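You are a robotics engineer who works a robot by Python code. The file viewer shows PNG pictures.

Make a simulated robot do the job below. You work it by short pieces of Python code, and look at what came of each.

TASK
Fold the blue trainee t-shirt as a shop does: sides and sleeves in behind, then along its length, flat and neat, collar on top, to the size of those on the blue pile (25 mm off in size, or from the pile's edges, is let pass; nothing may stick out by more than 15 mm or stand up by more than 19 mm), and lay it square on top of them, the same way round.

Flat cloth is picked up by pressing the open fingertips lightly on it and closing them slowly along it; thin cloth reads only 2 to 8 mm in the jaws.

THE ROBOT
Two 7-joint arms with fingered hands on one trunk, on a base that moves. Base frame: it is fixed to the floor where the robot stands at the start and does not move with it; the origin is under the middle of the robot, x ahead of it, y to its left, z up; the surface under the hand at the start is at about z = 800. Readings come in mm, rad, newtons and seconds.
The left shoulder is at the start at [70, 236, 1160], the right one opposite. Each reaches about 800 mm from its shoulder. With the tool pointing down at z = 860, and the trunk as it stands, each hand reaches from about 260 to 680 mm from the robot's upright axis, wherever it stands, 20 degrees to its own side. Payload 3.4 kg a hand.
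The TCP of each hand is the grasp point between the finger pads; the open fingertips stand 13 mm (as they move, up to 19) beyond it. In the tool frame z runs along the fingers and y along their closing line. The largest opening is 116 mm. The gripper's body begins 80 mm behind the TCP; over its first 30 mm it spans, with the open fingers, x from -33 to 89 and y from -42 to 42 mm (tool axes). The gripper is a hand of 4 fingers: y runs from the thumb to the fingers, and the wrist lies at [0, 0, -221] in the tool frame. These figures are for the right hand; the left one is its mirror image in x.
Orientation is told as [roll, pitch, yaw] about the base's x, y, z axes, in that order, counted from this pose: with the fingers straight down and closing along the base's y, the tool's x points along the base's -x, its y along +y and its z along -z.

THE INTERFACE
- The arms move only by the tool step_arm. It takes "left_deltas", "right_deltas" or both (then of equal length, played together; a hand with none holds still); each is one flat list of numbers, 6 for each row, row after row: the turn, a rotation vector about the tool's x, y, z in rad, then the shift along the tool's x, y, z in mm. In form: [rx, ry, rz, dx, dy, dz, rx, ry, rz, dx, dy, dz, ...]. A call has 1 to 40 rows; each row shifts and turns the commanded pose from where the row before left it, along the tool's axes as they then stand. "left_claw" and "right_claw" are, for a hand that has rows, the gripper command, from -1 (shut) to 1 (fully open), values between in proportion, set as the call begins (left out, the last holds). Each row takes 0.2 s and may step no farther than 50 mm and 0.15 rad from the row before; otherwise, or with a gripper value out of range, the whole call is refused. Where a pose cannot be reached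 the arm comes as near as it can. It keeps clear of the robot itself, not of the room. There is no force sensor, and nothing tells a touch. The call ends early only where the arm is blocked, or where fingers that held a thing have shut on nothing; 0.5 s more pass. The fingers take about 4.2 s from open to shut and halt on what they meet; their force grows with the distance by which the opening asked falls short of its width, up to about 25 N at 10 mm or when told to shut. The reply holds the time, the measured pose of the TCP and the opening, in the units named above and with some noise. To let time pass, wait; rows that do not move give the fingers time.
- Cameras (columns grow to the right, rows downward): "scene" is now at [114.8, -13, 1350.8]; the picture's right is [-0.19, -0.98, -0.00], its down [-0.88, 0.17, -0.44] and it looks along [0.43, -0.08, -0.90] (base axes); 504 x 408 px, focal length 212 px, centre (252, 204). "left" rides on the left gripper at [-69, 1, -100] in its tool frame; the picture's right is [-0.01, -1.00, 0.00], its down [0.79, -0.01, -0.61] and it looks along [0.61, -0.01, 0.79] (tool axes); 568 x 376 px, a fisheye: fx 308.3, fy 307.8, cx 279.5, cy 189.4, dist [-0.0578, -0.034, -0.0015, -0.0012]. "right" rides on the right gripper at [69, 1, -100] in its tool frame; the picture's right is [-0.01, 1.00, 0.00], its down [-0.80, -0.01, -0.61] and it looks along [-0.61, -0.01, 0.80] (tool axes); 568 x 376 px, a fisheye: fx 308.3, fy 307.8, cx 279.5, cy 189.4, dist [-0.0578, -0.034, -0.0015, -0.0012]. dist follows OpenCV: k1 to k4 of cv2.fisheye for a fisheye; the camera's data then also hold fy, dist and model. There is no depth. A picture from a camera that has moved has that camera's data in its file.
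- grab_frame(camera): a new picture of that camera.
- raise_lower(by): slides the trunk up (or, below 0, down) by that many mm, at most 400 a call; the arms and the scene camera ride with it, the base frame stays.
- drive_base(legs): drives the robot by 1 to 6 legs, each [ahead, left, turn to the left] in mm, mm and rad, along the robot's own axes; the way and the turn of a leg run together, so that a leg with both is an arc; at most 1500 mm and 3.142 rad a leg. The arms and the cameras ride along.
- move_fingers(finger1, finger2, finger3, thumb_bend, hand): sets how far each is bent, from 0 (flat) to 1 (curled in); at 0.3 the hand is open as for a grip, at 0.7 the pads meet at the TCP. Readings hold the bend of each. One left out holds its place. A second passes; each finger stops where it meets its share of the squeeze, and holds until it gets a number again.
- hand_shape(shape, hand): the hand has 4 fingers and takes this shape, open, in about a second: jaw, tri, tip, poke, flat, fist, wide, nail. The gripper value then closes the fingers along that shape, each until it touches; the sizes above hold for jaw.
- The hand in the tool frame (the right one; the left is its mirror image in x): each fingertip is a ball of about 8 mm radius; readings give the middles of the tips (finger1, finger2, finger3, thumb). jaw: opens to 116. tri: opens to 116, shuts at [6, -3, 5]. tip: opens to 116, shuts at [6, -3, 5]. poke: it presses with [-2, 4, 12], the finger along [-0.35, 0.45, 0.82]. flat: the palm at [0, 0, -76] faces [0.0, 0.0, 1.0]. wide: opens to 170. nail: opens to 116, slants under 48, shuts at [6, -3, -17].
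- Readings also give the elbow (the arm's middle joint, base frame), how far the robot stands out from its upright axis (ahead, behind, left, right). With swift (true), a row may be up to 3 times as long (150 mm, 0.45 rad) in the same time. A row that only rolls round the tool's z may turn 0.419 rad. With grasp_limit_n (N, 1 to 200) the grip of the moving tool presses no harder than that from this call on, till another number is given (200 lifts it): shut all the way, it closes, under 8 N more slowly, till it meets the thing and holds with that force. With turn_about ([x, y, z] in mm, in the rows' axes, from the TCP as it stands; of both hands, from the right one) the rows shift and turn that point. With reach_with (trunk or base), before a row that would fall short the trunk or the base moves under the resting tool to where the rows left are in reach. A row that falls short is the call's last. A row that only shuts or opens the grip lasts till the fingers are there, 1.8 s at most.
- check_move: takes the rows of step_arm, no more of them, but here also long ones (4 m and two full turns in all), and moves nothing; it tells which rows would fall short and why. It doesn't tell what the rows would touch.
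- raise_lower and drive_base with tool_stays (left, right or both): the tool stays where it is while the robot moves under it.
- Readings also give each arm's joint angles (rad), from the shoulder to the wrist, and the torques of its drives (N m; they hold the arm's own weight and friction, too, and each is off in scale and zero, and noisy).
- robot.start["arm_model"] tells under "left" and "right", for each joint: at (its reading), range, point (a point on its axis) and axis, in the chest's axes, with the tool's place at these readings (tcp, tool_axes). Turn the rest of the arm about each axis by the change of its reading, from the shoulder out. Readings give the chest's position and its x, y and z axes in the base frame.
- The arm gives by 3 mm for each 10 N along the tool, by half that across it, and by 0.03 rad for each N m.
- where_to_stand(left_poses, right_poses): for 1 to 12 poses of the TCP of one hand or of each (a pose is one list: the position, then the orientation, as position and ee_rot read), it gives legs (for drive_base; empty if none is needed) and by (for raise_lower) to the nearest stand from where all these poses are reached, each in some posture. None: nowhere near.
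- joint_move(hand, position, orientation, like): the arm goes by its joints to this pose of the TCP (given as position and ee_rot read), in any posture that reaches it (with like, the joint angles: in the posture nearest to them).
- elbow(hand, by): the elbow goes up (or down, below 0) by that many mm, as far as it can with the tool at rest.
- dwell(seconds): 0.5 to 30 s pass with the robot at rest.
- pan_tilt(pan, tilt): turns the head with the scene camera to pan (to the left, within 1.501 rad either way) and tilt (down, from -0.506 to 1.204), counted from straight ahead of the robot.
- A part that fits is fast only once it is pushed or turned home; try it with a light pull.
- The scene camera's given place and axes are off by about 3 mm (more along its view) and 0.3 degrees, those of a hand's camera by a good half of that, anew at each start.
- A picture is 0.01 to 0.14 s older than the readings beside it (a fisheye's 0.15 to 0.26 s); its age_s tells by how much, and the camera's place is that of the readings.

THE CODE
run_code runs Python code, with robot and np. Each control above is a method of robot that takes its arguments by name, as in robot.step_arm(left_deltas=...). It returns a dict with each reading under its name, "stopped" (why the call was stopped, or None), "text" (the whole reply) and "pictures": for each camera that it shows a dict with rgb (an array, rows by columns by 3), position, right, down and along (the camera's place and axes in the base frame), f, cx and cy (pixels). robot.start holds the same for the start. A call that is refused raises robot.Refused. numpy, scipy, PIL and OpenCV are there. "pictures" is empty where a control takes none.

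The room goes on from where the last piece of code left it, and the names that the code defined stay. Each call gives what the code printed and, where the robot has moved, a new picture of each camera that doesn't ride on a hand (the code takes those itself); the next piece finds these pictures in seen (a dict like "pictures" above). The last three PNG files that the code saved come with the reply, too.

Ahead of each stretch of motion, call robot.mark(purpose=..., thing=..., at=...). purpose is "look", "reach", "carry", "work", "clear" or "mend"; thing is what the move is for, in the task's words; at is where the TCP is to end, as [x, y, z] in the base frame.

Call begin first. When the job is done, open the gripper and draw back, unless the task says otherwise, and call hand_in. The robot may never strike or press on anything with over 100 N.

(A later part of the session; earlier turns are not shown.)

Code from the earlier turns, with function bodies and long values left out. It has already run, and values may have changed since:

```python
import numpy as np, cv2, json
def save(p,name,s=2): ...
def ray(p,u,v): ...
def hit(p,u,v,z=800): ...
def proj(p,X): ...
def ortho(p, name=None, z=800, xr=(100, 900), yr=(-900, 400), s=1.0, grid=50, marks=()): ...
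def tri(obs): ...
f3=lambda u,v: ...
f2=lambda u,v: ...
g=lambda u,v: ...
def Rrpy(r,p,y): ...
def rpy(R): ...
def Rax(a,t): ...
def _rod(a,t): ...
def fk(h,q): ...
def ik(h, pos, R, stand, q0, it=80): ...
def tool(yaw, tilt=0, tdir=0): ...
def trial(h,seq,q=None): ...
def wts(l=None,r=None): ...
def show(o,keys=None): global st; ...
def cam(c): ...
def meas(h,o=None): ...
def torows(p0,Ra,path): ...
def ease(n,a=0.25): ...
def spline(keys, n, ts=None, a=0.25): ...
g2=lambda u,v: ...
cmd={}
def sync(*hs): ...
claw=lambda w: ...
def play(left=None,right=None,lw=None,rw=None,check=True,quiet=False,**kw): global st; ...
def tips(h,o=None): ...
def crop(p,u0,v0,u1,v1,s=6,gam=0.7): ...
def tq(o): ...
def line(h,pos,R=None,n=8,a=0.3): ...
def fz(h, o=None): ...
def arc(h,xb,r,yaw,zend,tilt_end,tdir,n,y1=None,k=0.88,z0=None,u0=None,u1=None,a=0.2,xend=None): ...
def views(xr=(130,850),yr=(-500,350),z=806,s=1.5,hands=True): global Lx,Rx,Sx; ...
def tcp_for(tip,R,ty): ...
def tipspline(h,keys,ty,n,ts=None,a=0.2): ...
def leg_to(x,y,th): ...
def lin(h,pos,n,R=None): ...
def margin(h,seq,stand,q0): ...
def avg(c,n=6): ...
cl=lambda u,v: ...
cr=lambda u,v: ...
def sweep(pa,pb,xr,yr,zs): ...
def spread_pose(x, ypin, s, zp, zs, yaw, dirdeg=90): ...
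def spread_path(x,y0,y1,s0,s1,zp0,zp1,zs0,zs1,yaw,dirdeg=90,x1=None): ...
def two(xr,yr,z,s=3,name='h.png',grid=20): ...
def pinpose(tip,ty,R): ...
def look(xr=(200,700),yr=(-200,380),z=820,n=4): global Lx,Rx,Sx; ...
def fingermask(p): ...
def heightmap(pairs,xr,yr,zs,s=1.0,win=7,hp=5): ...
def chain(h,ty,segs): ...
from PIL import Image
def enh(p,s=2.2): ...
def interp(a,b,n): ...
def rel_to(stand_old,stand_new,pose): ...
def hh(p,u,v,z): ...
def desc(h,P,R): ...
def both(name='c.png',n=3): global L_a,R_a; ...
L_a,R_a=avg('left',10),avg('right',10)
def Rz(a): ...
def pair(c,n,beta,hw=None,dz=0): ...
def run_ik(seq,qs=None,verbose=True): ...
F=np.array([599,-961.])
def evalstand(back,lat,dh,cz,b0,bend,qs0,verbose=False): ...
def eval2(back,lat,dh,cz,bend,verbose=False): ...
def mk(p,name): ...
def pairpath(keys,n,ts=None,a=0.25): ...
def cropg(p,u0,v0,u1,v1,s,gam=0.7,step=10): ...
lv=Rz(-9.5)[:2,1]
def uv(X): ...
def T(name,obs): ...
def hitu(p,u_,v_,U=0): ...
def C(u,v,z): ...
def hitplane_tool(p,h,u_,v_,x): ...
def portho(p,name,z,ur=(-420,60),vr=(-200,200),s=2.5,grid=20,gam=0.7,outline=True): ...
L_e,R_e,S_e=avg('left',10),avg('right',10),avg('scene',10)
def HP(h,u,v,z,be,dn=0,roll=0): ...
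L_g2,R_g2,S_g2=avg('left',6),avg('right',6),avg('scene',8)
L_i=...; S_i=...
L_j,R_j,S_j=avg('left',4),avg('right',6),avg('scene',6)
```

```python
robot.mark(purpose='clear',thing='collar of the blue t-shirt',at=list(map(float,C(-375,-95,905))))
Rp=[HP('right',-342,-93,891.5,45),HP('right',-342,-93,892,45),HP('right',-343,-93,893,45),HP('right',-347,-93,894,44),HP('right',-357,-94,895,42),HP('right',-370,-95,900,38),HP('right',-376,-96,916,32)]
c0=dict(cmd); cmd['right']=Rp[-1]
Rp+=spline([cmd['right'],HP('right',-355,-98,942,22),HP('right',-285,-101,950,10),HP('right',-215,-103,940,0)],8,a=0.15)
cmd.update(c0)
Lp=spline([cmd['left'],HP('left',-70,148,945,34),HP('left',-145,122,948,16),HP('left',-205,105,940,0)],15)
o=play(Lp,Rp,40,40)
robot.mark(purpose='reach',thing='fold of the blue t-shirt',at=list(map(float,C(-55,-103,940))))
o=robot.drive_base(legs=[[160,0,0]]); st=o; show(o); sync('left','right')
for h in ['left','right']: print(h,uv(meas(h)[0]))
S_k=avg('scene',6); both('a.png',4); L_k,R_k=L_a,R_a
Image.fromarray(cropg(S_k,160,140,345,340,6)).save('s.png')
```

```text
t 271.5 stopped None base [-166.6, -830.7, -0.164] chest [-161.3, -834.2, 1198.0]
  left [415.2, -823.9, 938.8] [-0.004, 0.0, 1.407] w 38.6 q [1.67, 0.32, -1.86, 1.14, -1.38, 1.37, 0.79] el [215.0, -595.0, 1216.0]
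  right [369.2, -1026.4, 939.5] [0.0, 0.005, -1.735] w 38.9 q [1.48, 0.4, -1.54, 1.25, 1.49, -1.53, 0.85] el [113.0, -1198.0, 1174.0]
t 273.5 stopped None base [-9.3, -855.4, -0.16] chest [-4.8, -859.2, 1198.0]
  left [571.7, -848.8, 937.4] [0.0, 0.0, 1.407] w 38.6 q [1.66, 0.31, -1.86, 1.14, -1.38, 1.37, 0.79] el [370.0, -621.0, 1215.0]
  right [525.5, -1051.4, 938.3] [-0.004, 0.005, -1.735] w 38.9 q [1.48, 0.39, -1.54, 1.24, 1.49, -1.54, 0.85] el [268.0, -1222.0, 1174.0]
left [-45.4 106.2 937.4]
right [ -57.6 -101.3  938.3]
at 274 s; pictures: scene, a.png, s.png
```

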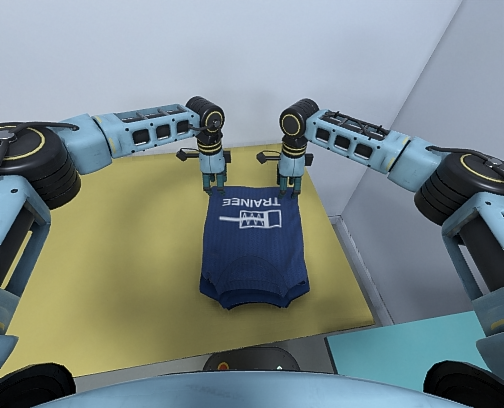

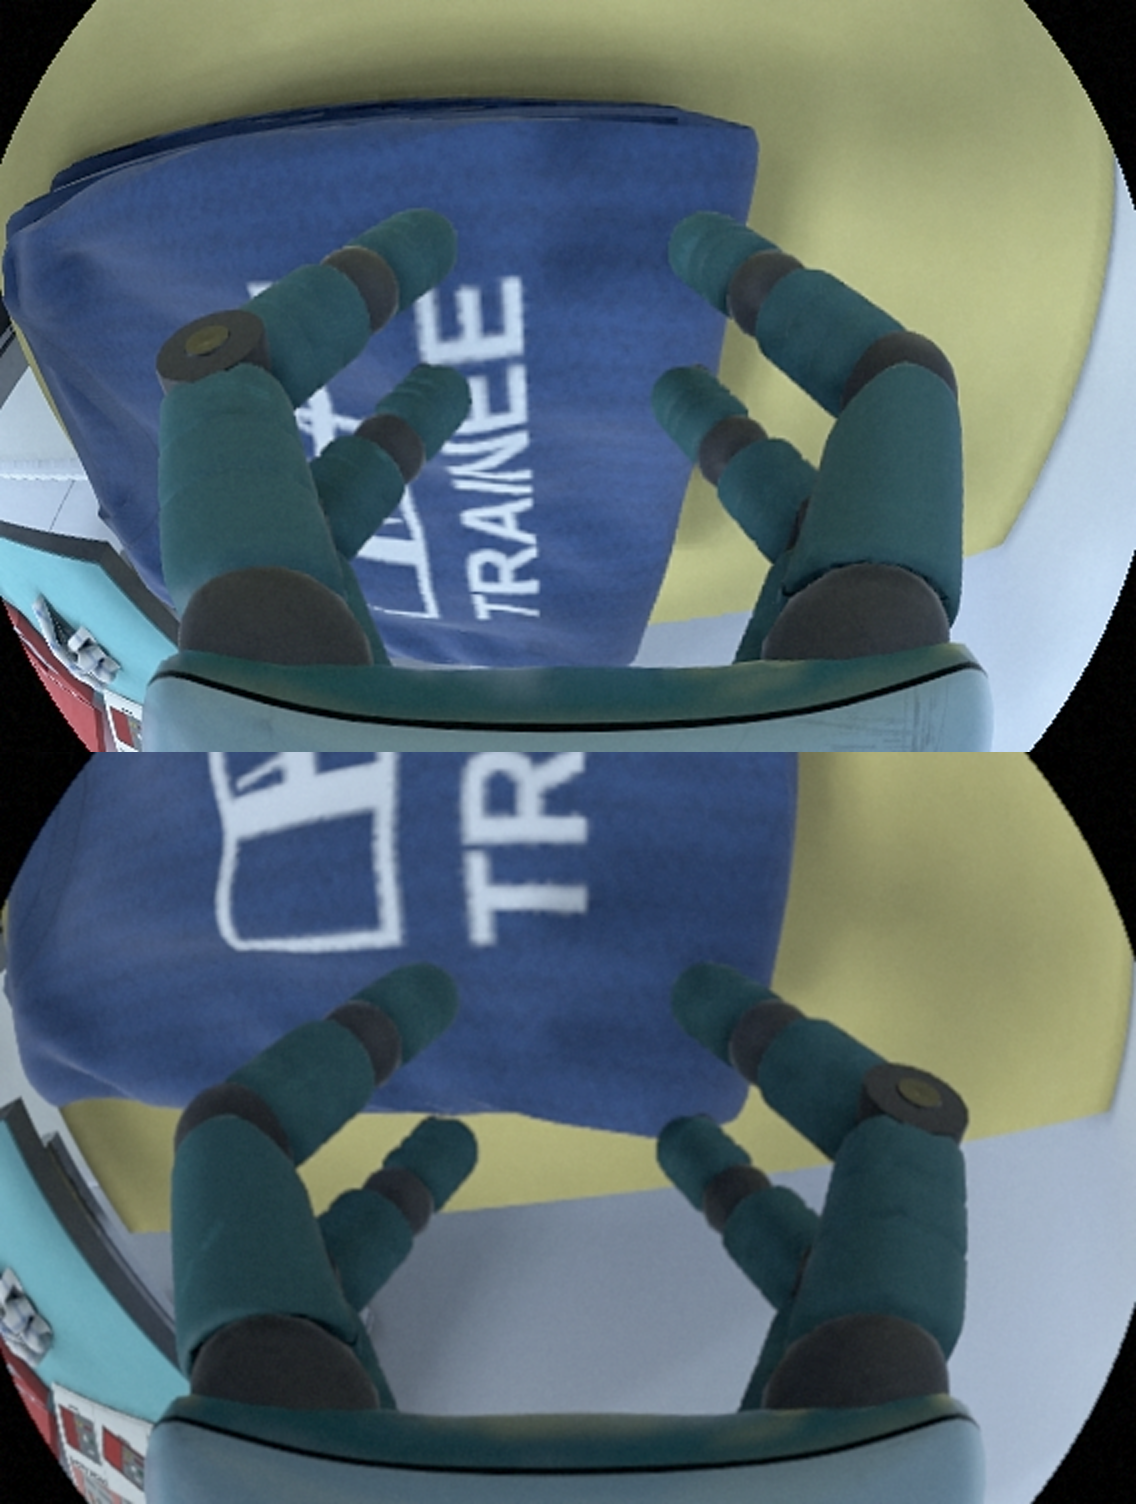

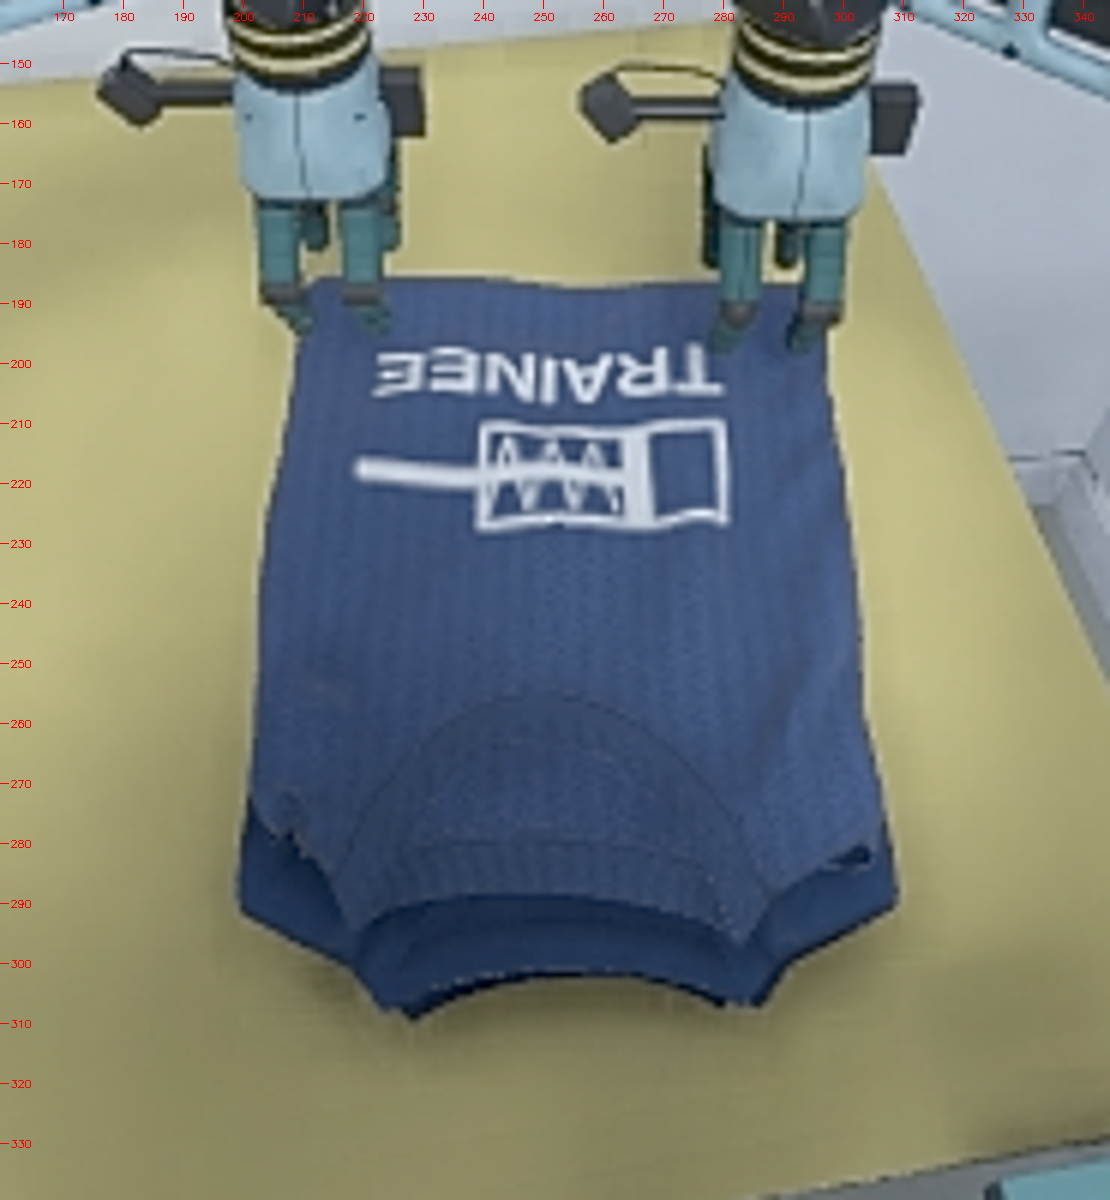

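```python
def h2(u,v,r=False): return (u/2-0.25,(v-(752 if r else 0))/2-0.25)
T('handle far corner',[(S_k,280,209.7),(L_k,*h2(438,616)),(R_k,*h2(403,945,1))])
T('handle near corner',[(S_k,280.7,226.5),(L_k,*h2(372,611)),(R_k,*h2(236,949,1))])
T('T bar right end',[(S_k,279.7,205),(L_k,*h2(476,619)),(R_k,*h2(470,945,1))])
T('T foot',[(S_k,276.5,196.7),(L_k,*h2(539,617)),(R_k,*h2(587,912,1))])
T('E corner far',[(S_k,222.5,198),(L_k,*h2(521,277))])
T('E corner near',[(S_k,221.5,205),(L_k,*h2(415,290))])
T('print tip',[(S_k,218.5,217.5),(L_k,*h2(262,283))])
T('fold left',[(S_k,212,186),(L_k,*h2(755,128))])
T('fold right',[(L_k,*h2(634,664)),(R_k,*h2(735,1118,1))])
for z in [865,875]:
    print(z,'tips',uv(hit(S_k,218.3,295,z)),uv(hit(S_k,283.5,297.3,z)),'shoulders',uv(hit(S_k,201,273,z)),uv(hit(S_k,306,276,z)),'neck',uv(hit(S_k,251,288.5,z)))
print('pile',uv(hit(S_k,199.5,291,848)),uv(hit(S_k,309,290,850)),uv(hit(S_k,223,307,840)),uv(hit(S_k,286,307,840)),uv(hit(S_k,228.5,309.5,802)))
print('pile far-left corner',[uv(hit(L_k,*h2(680,108),z)) for z in (805,830,850)])
portho(S_k,'o.png',876);
help(heightmap); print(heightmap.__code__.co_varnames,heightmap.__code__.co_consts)
```

```text
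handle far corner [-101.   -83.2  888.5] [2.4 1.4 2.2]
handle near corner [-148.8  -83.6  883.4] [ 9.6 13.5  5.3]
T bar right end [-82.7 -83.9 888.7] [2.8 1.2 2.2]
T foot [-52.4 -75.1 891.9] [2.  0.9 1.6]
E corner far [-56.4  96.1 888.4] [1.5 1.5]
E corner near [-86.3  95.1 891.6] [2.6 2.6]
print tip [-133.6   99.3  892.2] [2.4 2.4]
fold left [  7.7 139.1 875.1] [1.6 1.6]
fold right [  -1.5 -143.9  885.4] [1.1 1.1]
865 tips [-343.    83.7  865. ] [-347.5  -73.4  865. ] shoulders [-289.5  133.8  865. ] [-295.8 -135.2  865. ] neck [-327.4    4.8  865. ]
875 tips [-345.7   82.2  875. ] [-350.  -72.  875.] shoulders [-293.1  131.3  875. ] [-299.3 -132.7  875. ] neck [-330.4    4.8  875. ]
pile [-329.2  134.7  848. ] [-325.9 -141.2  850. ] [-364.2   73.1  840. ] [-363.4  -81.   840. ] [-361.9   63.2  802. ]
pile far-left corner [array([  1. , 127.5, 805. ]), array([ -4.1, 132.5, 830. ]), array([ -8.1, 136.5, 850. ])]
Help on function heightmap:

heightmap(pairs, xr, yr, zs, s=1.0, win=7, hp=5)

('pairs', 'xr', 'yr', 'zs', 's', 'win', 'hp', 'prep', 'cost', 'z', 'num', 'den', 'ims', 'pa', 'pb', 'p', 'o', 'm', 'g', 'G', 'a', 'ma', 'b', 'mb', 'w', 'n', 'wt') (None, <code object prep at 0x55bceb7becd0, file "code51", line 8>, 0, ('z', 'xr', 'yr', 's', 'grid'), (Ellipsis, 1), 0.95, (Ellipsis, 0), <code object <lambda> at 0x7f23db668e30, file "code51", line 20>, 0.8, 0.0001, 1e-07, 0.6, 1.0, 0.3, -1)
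at 274 s; pictures: o.png
```

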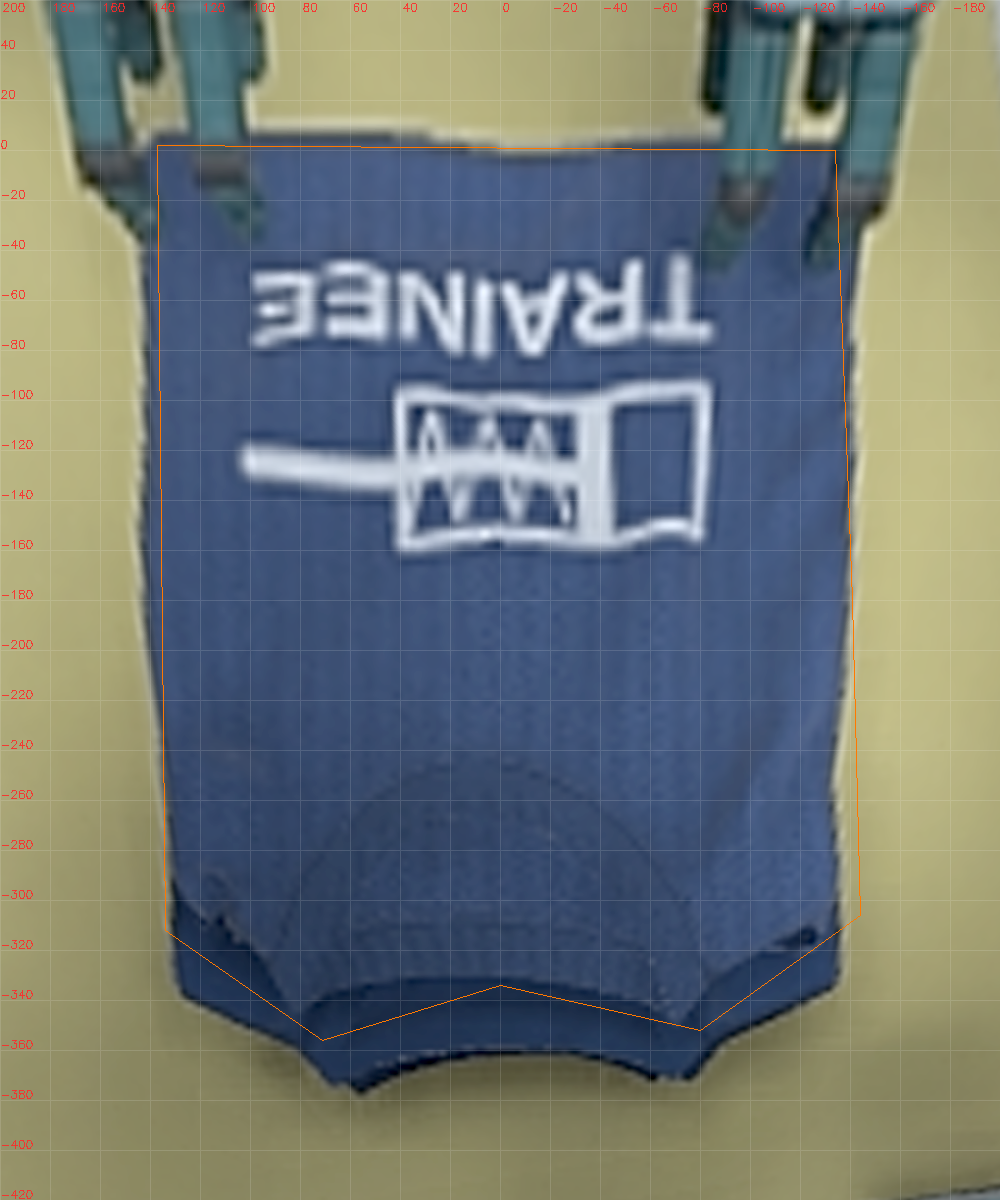

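```python
robot.mark(purpose='work',thing='fold of the blue t-shirt',at=list(map(float,C(-42,103,880))))
def patpath(h,u,v,z,n=7,be=0):
    P=HP(h,u,v,z,be); return spline([cmd[h],(P[0]+[0,0,16],P[1]),P],n,ts=[0,.55,1])
o=play(patpath('left',-41,104,881),patpath('right',-44,-105,880.5))
for h in ['left','right']: print(h,uv(meas(h)[0]),[uv(t) for t in tips(h)])
S_l=avg('scene',4); both('a.png',3); L_l,R_l=L_a,R_a
Image.fromarray(cropg(S_l,160,140,345,340,6)).save('s.png')
```

```text
t 275.5 stopped None base [-9.2, -855.4, -0.16] chest [-7.2, -859.0, 1198.1]
  left [574.6, -851.8, 883.1] [-0.003, 0.0, 1.407] w 40.0 q [1.56, 0.26, -1.88, 1.04, -1.42, 1.29, 0.76] el [371.0, -635.0, 1186.0]
  right [537.1, -1057.1, 882.8] [0.0, 0.005, -1.735] w 39.1 q [1.38, 0.34, -1.56, 1.09, 1.44, -1.44, 0.77] el [271.0, -1206.0, 1148.0]
left [-42.1 103.7 883.1] [array([-69.9, 122.3, 878.1]), array([-69.6,  84.9, 877.5]), array([-13.3,  85.1, 878.2]), array([-13.9, 121.8, 879.9])]
right [ -45.2 -105.   882.8] [array([-16.8, -86.1, 877.3]), array([ -16.9, -124.2,  877.8]), array([ -73.3, -124. ,  877.3]), array([-73.7, -85.9, 877.7])]
at 279 s; pictures: scene, a.png, s.png
```

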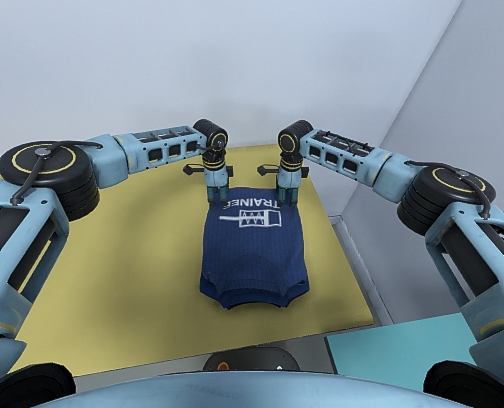

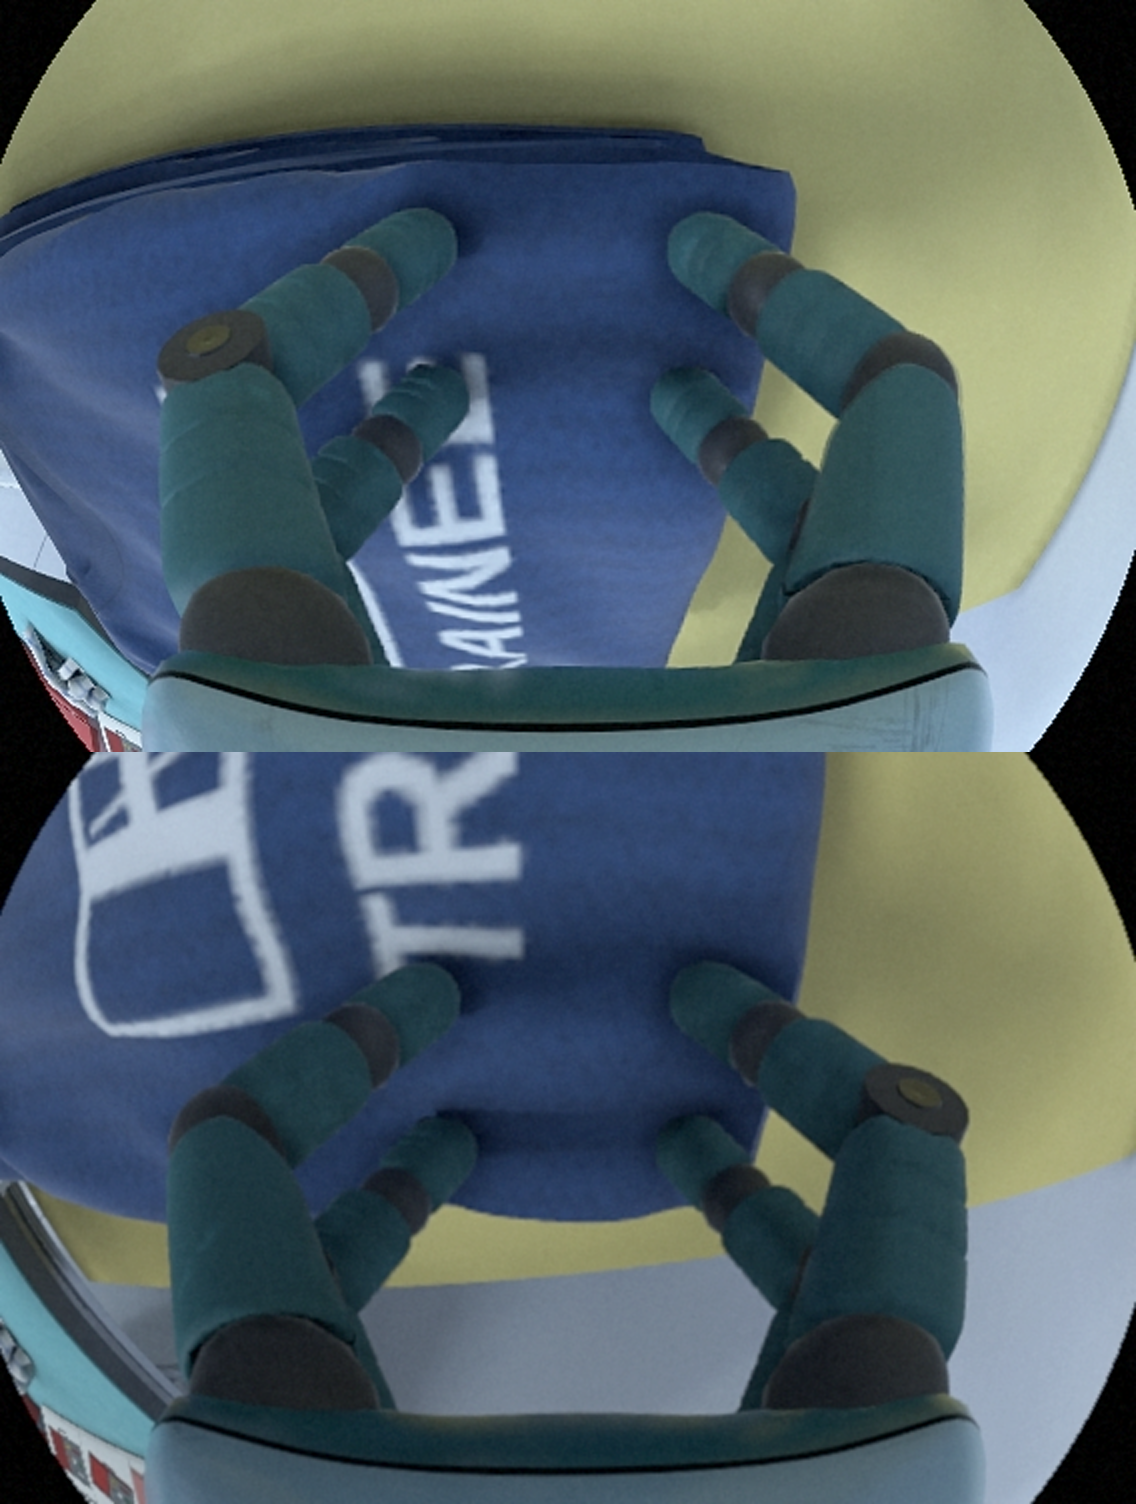

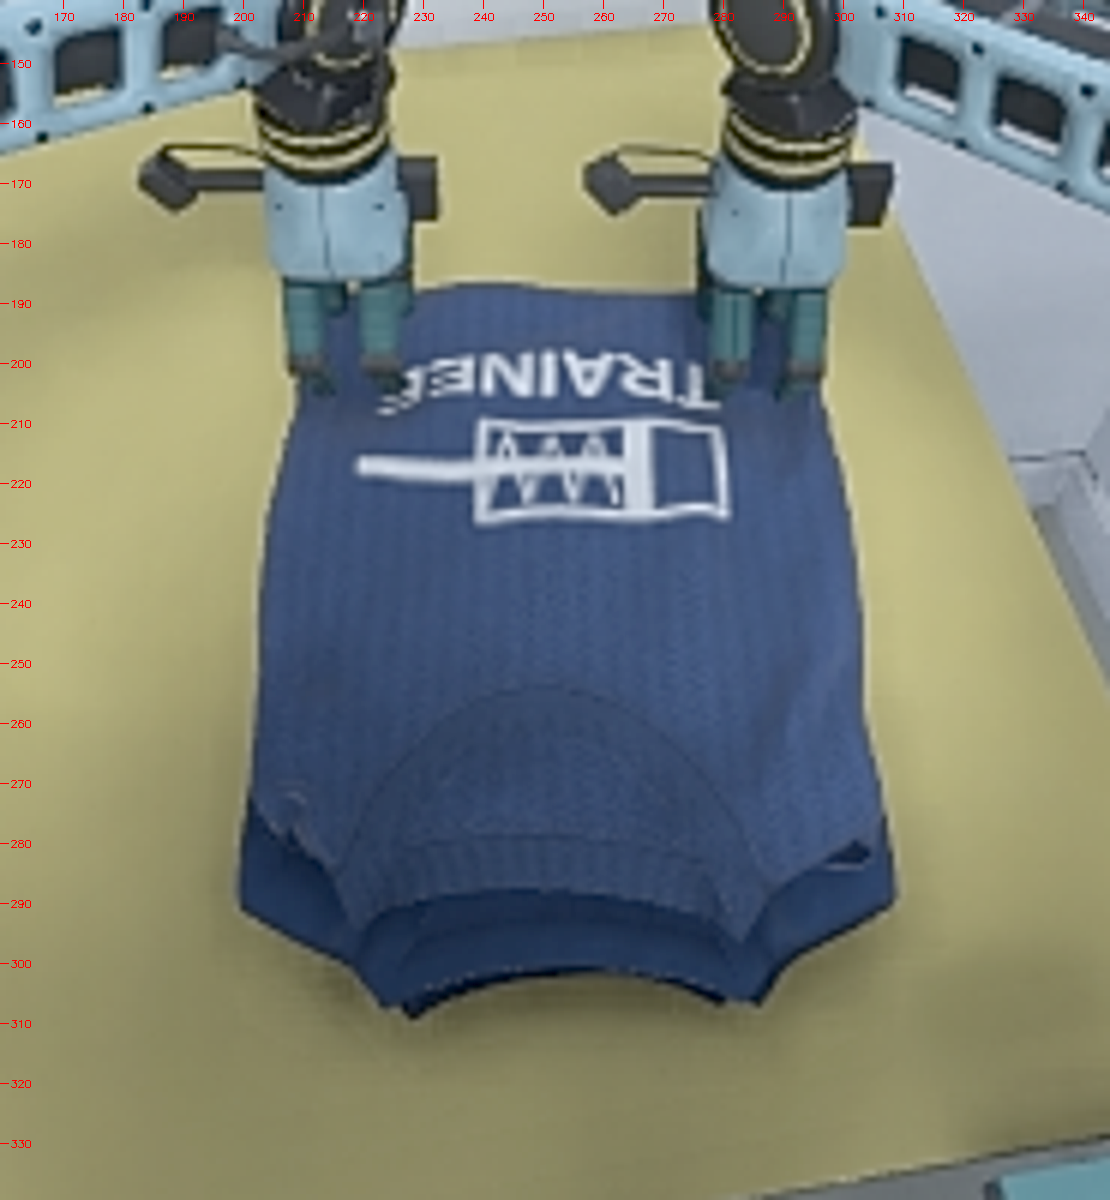

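```python
robot.mark(purpose='work',thing='sides of the blue t-shirt',at=list(map(float,C(-135,105,925))))
def hop(h,u,v,z,n=7,up=28):
    p0,R0=cmd[h]; P=HP(h,u,v,z,0)
    return spline([(p0,R0),(p0+[0,0,up],R0),P],n,ts=[0,.45,1])
o=play(hop('left',-135,106,928),hop('right',-135,-103,928))
S_m=avg('scene',6); both('a.png',4); L_m,R_m=L_a,R_a
Image.fromarray(cropg(S_m,160,140,345,340,6)).save('s.png')
```

```text
t 280.9 stopped None base [-9.2, -855.4, -0.16] chest [-6.3, -859.1, 1198.6]
  left [482.8, -834.4, 928.7] [-0.005, 0.0, 1.407] w 39.8 q [1.72, 0.53, -1.89, 1.66, -1.47, 1.31, 1.09] el [360.0, -563.0, 1226.0]
  right [447.9, -1040.5, 928.6] [0.003, -0.004, -1.735] w 40.0 q [1.44, 0.58, -1.55, 1.68, 1.45, -1.53, 1.1] el [240.1, -1266.0, 1167.0]
at 281 s; pictures: scene, a.png, s.png
```

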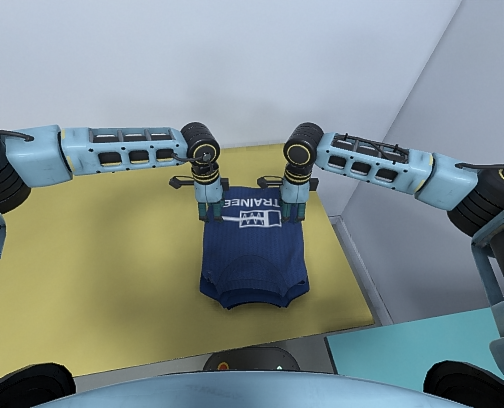

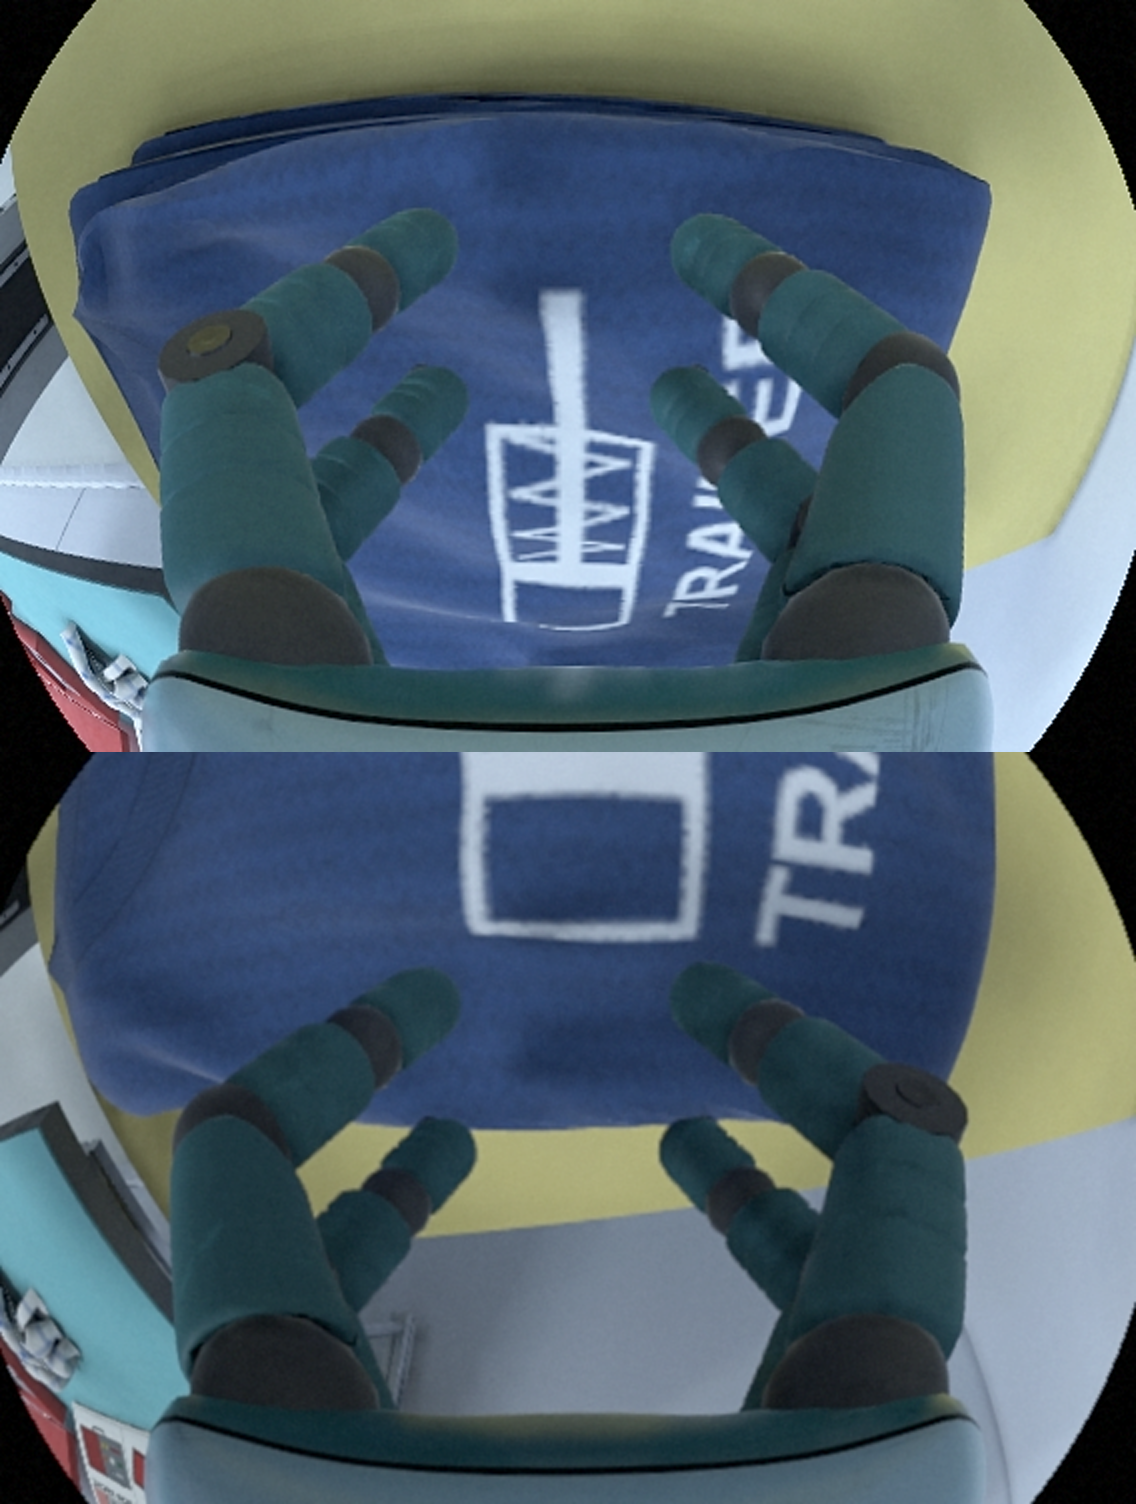

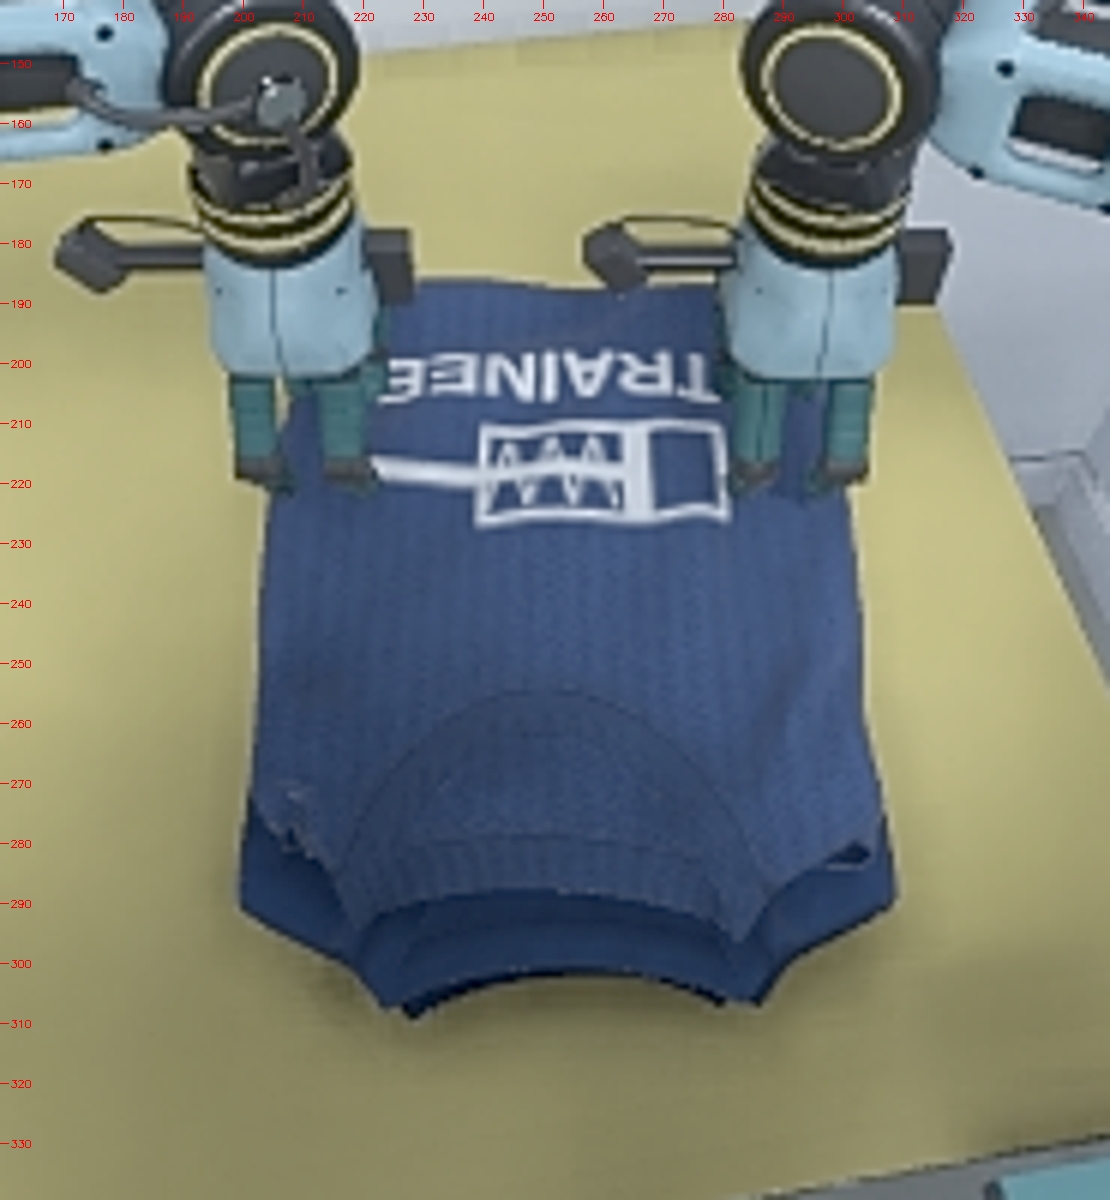

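```python
T('handle far corner',[(S_m,280,210),(L_m,*h2(627,628)),(R_m,*h2(697,941,1))])
T('handle near corner',[(S_m,280.8,226),(R_m,*h2(473,935,1))])
T('T bar right end',[(L_m,*h2(666,616)),(R_m,*h2(757,945,1))])
T('T foot',[(S_m,276.5,197.3),(L_m,*h2(723,607)),(R_m,*h2(859,927,1))])
T('print tip',[(L_k,*h2(262,283)),(L_m,*h2(560,291))])
T('box near-left',[(S_m,238.7,227),(L_m,*h2(486,424))])
T('box far-left',[(S_m,239.3,210),(L_m,*h2(655,442))])
T('bar near',[(S_m,267.5,227),(L_m,*h2(502,583)),(R_m,*h2(461,797,1))])
T('bar far',[(S_m,267,209.7),(L_m,*h2(640,587)),(R_m,*h2(709,795,1))])
T('E far corner',[(S_m,224,199),(L_m,*h2(783,331))])
T('fold left',[(L_l,*h2(794,175)),(L_m,*h2(990,184))])
T('fold left',[(L_k,*h2(755,128)),(L_m,*h2(990,184))])
T('pile far-left top',[(L_l,*h2(706,152)),(L_m,*h2(897,146))])
T('pile far-left low',[(L_l,*h2(700,136)),(L_m,*h2(880,138)),(L_k,*h2(680,108))])
T('tip L',[(S_m,218.3,294.7),(L_m,*h2(73,316))])
T('tip R',[(S_m,283.5,296.7),(R_m,*h2(49,970,1))])
print([uv(hit(L_m,*h2(990,184),z)) for z in (865,875,885)])
```

```text
handle far corner [-101.9  -82.8  886.6] [1.2 0.7 1.1]
handle near corner [-157.8  -81.6  884.2] [1.6 1.6]
T bar right end [-81.9 -87.2 878. ] [1.1 1.1]
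T foot [-54.2 -75.3 884.2] [3.2 2.  2. ]
print tip [-134.7   95.3  889. ] [0.2 0.2]
box near-left [-158.8   41.4  879.7] [0.9 0.9]
box far-left [-104.5   41.8  889. ] [0.5 0.5]
bar near [-159.   -44.9  883.5] [3.9 2.1 2.3]
bar far [-100.9  -44.   887.3] [2.1 1.6 1.7]
E far corner [-74.4  90.4 901.1] [1.9 1.9]
fold left [  3.3 138.1 876.5] [1.2 1.2]
fold left [ 11.1 135.7 868.5] [0.6 0.6]
pile far-left top [ -0.6 127.6 817.6] [1.4 1.4]
pile far-left low [  2.6 126.  796.4] [0.3 0.5 0.2]
tip L [-342.5   82.2  865.4] [1.8 1.8]
tip R [-345.8  -75.1  861.5] [1. 1.]
[array([ 14.4, 134.2, 865. ]), array([  5.2, 136.6, 875. ]), array([ -3.9, 139. , 885. ])]
at 281 s; pictures: none, as the robot has not moved
```

```python
S_m=avg('scene',10); L_m,R_m=avg('left',6),avg('right',6)
Image.fromarray(cropg(S_m,192,255,316,315,10,0.6)).save('s.png')
Image.fromarray(cropg(L_m,20,70,130,270,6,0.6)).save('a.png')
Image.fromarray(cropg(R_m,10,0,120,200,6,0.6)).save('b.png')
```

```text
at 281 s; pictures: s.png, a.png, b.png
```

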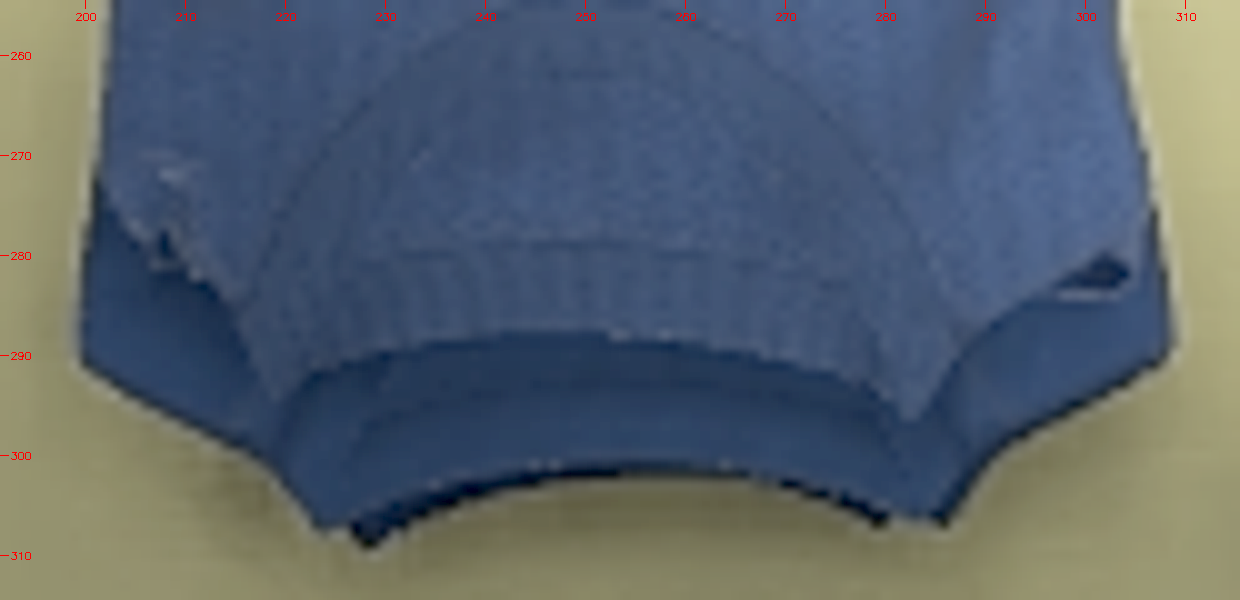

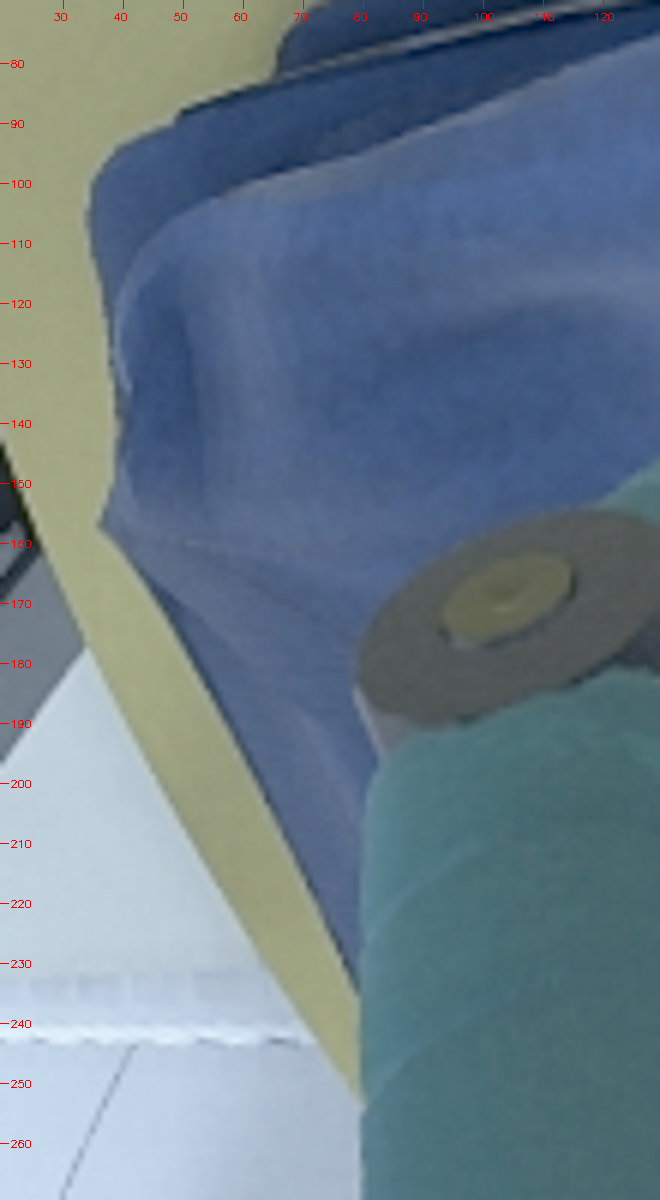

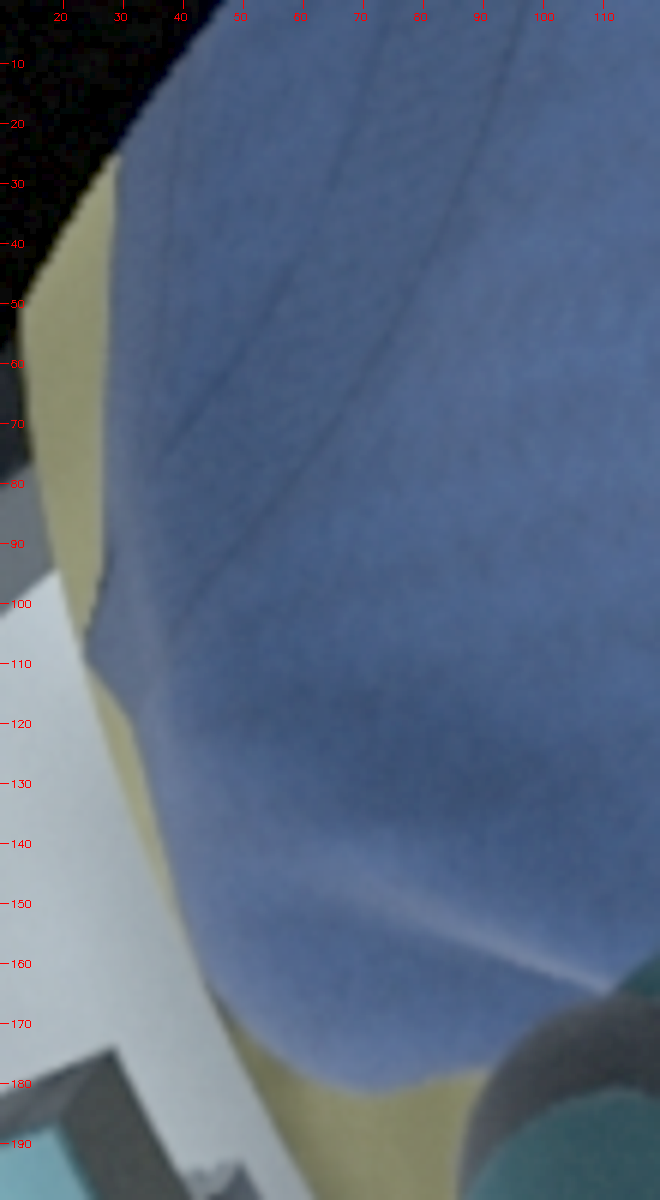

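```python
edge=np.array([(201,272.5),(204,276.5),(207,278),(211,281),(215,285.5),(219,295),(223,291.7),(230,289.5),(238,288),(246,287.5),(255,288),(263,289),(270,290.5),(277,292.7),(282.5,296.7),(287,289.5),(291,286),(296,283),(302,280),(305,277),(306.5,273)])
tt=np.linspace(0,len(edge)-1,400); E=np.stack([np.interp(tt,range(len(edge)),edge[:,k]) for k in (0,1)],1)
def cut(p,u_,v_,S=None,E_=None):
    S=S or S_m; E_=E if E_ is None else E_
    best=None
    for z in np.arange(850,915,0.5):
        X=hit(p,u_,v_,z); q=np.array(proj(S,X)).ravel(); e=np.linalg.norm(E_-q,axis=1).min()
        if best is None or e<best[0]: best=(e,X)
    return uv(best[1]),round(best[0],1)
for a in [(47,106),(39,122),(40,140),(37,157),(47,171),(55,185),(66,206),(79,234)]: print('L',a,cut(L_m,*a))
for a in [(29,26),(28,50),(27,75),(26.5,92),(23.5,108),(32,121),(37,140),(44,163),(55,176)]: print('R',a,cut(R_m,*a))
```

```text
L (47, 106) (array([-297.8,  126.7,  873.5]), np.float64(0.1))
L (39, 122) (array([-305.9,  118. ,  879.5]), np.float64(0.0))
L (40, 140) (array([-316.1,  101.3,  875. ]), np.float64(0.1))
L (37, 157) (array([-341.7,   80.5,  864. ]), np.float64(0.1))
L (47, 171) (array([-333.6,   65.5,  864. ]), np.float64(0.1))
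L (55, 185) (array([-329.7,   50.5,  864. ]), np.float64(0.2))
L (66, 206) (array([-326. ,   27.2,  864.5]), np.float64(0.2))
L (79, 234) (array([-326.9,   -8.1,  864.5]), np.float64(0.2))
R (29, 26) (array([-326.4,   -0.8,  864. ]), np.float64(0.2))
R (28, 50) (array([-328.2,  -24.9,  862. ]), np.float64(0.2))
R (27, 75) (array([-333.3,  -47.4,  861. ]), np.float64(0.2))
R (26.5, 92) (array([-338.3,  -62.3,  860.5]), np.float64(0.1))
R (23.5, 108) (array([-342.6,  -74.3,  865. ]), np.float64(0.2))
R (32, 121) (array([-328. ,  -87. ,  869.5]), np.float64(0.1))
R (37, 140) (array([-319.9, -101.5,  876.5]), np.float64(0.1))
R (44, 163) (array([-312.9, -118.8,  883. ]), np.float64(0.1))
R (55, 176) (array([-302. , -129.5,  885.5]), np.float64(0.1))
at 281 s; pictures: none, as the robot has not moved
```

```python
robot.mark(purpose='work',thing='sides of the blue t-shirt',at=list(map(float,C(-135,104,882))))
def pat2(h,u,v,z,zend,uend=None):
    P=HP(h,u,v,z,0); a=spline([cmd[h],(P[0]+[0,0,14],P[1]),P],5,ts=[0,.55,1])
    Q=HP(h,uend if uend is not None else u,v,zend,0)
    return a+[P,P]+spline([P,(P[0]+[0,0,24],P[1]),Q],5,ts=[0,.5,1])
o=play(pat2('left',-135,104,882,930,-160),pat2('right',-135,-100,882,930,-160))
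robot.mark(purpose='reach',thing='shoulders of the blue t-shirt',at=list(map(float,C(-340,95,896))))
o=robot.drive_base(legs=[[-155,0,0]]); st=o; show(o); sync('left','right')
Lp=spline([cmd['left'],HP('left',-338,98,922,22),HP('left',-345,95,898,45)],7,ts=[0,.5,1]); Rp=spline([cmd['right'],HP('right',-340,-98,922,22),HP('right',-348,-96,898,45)],7,ts=[0,.5,1])
o=play(Lp,Rp,34,34)
L_n,R_n,S_n=avg('left',6),avg('right',6),avg('scene',4)
Image.fromarray(cropg(L_n,190,20,420,325,4,0.65)).save('a.png'); Image.fromarray(cropg(R_n,190,0,420,240,5,0.6)).save('b.png')
for h in ['left','right']: print(h,uv(meas(h)[0]),[uv(t) for t in tips(h)])
```

```text
t 283.8 stopped None base [-9.2, -855.4, -0.16] chest [-6.8, -859.0, 1196.7]
  left [457.4, -832.0, 930.7] [-0.003, 0.0, 1.407] w 39.1 q [1.75, 0.56, -1.92, 1.78, -1.47, 1.3, 1.17] el [356.0, -553.0, 1232.0]
  right [423.7, -1033.6, 930.1] [0.003, -0.004, -1.735] w 40.2 q [1.44, 0.62, -1.56, 1.79, 1.45, -1.54, 1.18] el [235.0, -1274.0, 1167.0]
t 285.6 stopped None base [-160.8, -832.1, -0.159] chest [-157.6, -834.9, 1196.8]
  left [306.3, -806.3, 931.4] [-0.005, 0.0, 1.41] w 38.9 q [1.75, 0.56, -1.92, 1.78, -1.47, 1.3, 1.17] el [205.0, -528.0, 1232.0]
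  right [273.4, -1008.0, 931.2] [0.004, -0.003, -1.731] w 40.2 q [1.45, 0.62, -1.56, 1.79, 1.45, -1.54, 1.18] el [87.0, -1249.0, 1167.0]
t 287.5 stopped None base [-160.9, -832.1, -0.159] chest [-156.9, -835.1, 1196.9]
  left [275.3, -810.3, 897.2] [-0.784, 0.0, 1.408] w 35.0 q [1.68, 0.52, -2.22, 2.33, -2.69, 1.42, 2.12] el [210.0, -537.0, 1207.0]
  right [240.4, -998.3, 897.3] [0.782, -0.004, -1.74] w 32.4 q [1.31, 0.7, -1.91, 2.35, 0.3, -1.56, 1.84] el [62.0, -1266.0, 1129.0]
left [-344.1   95.2  897.2] [array([-358.6,  114.9,  875. ]), array([-359. ,   75.9,  877. ]), array([-324.1,   76.2,  912.3]), array([-323.4,  112.8,  911.9])]
right [-347.5  -96.   897.3] [array([-325.8,  -77.1,  911.6]), array([-326.4, -115. ,  911.5]), array([-362.7, -115.1,  876.2]), array([-361.9,  -76.1,  875.4])]
at 288 s; pictures: scene, a.png, b.png
```

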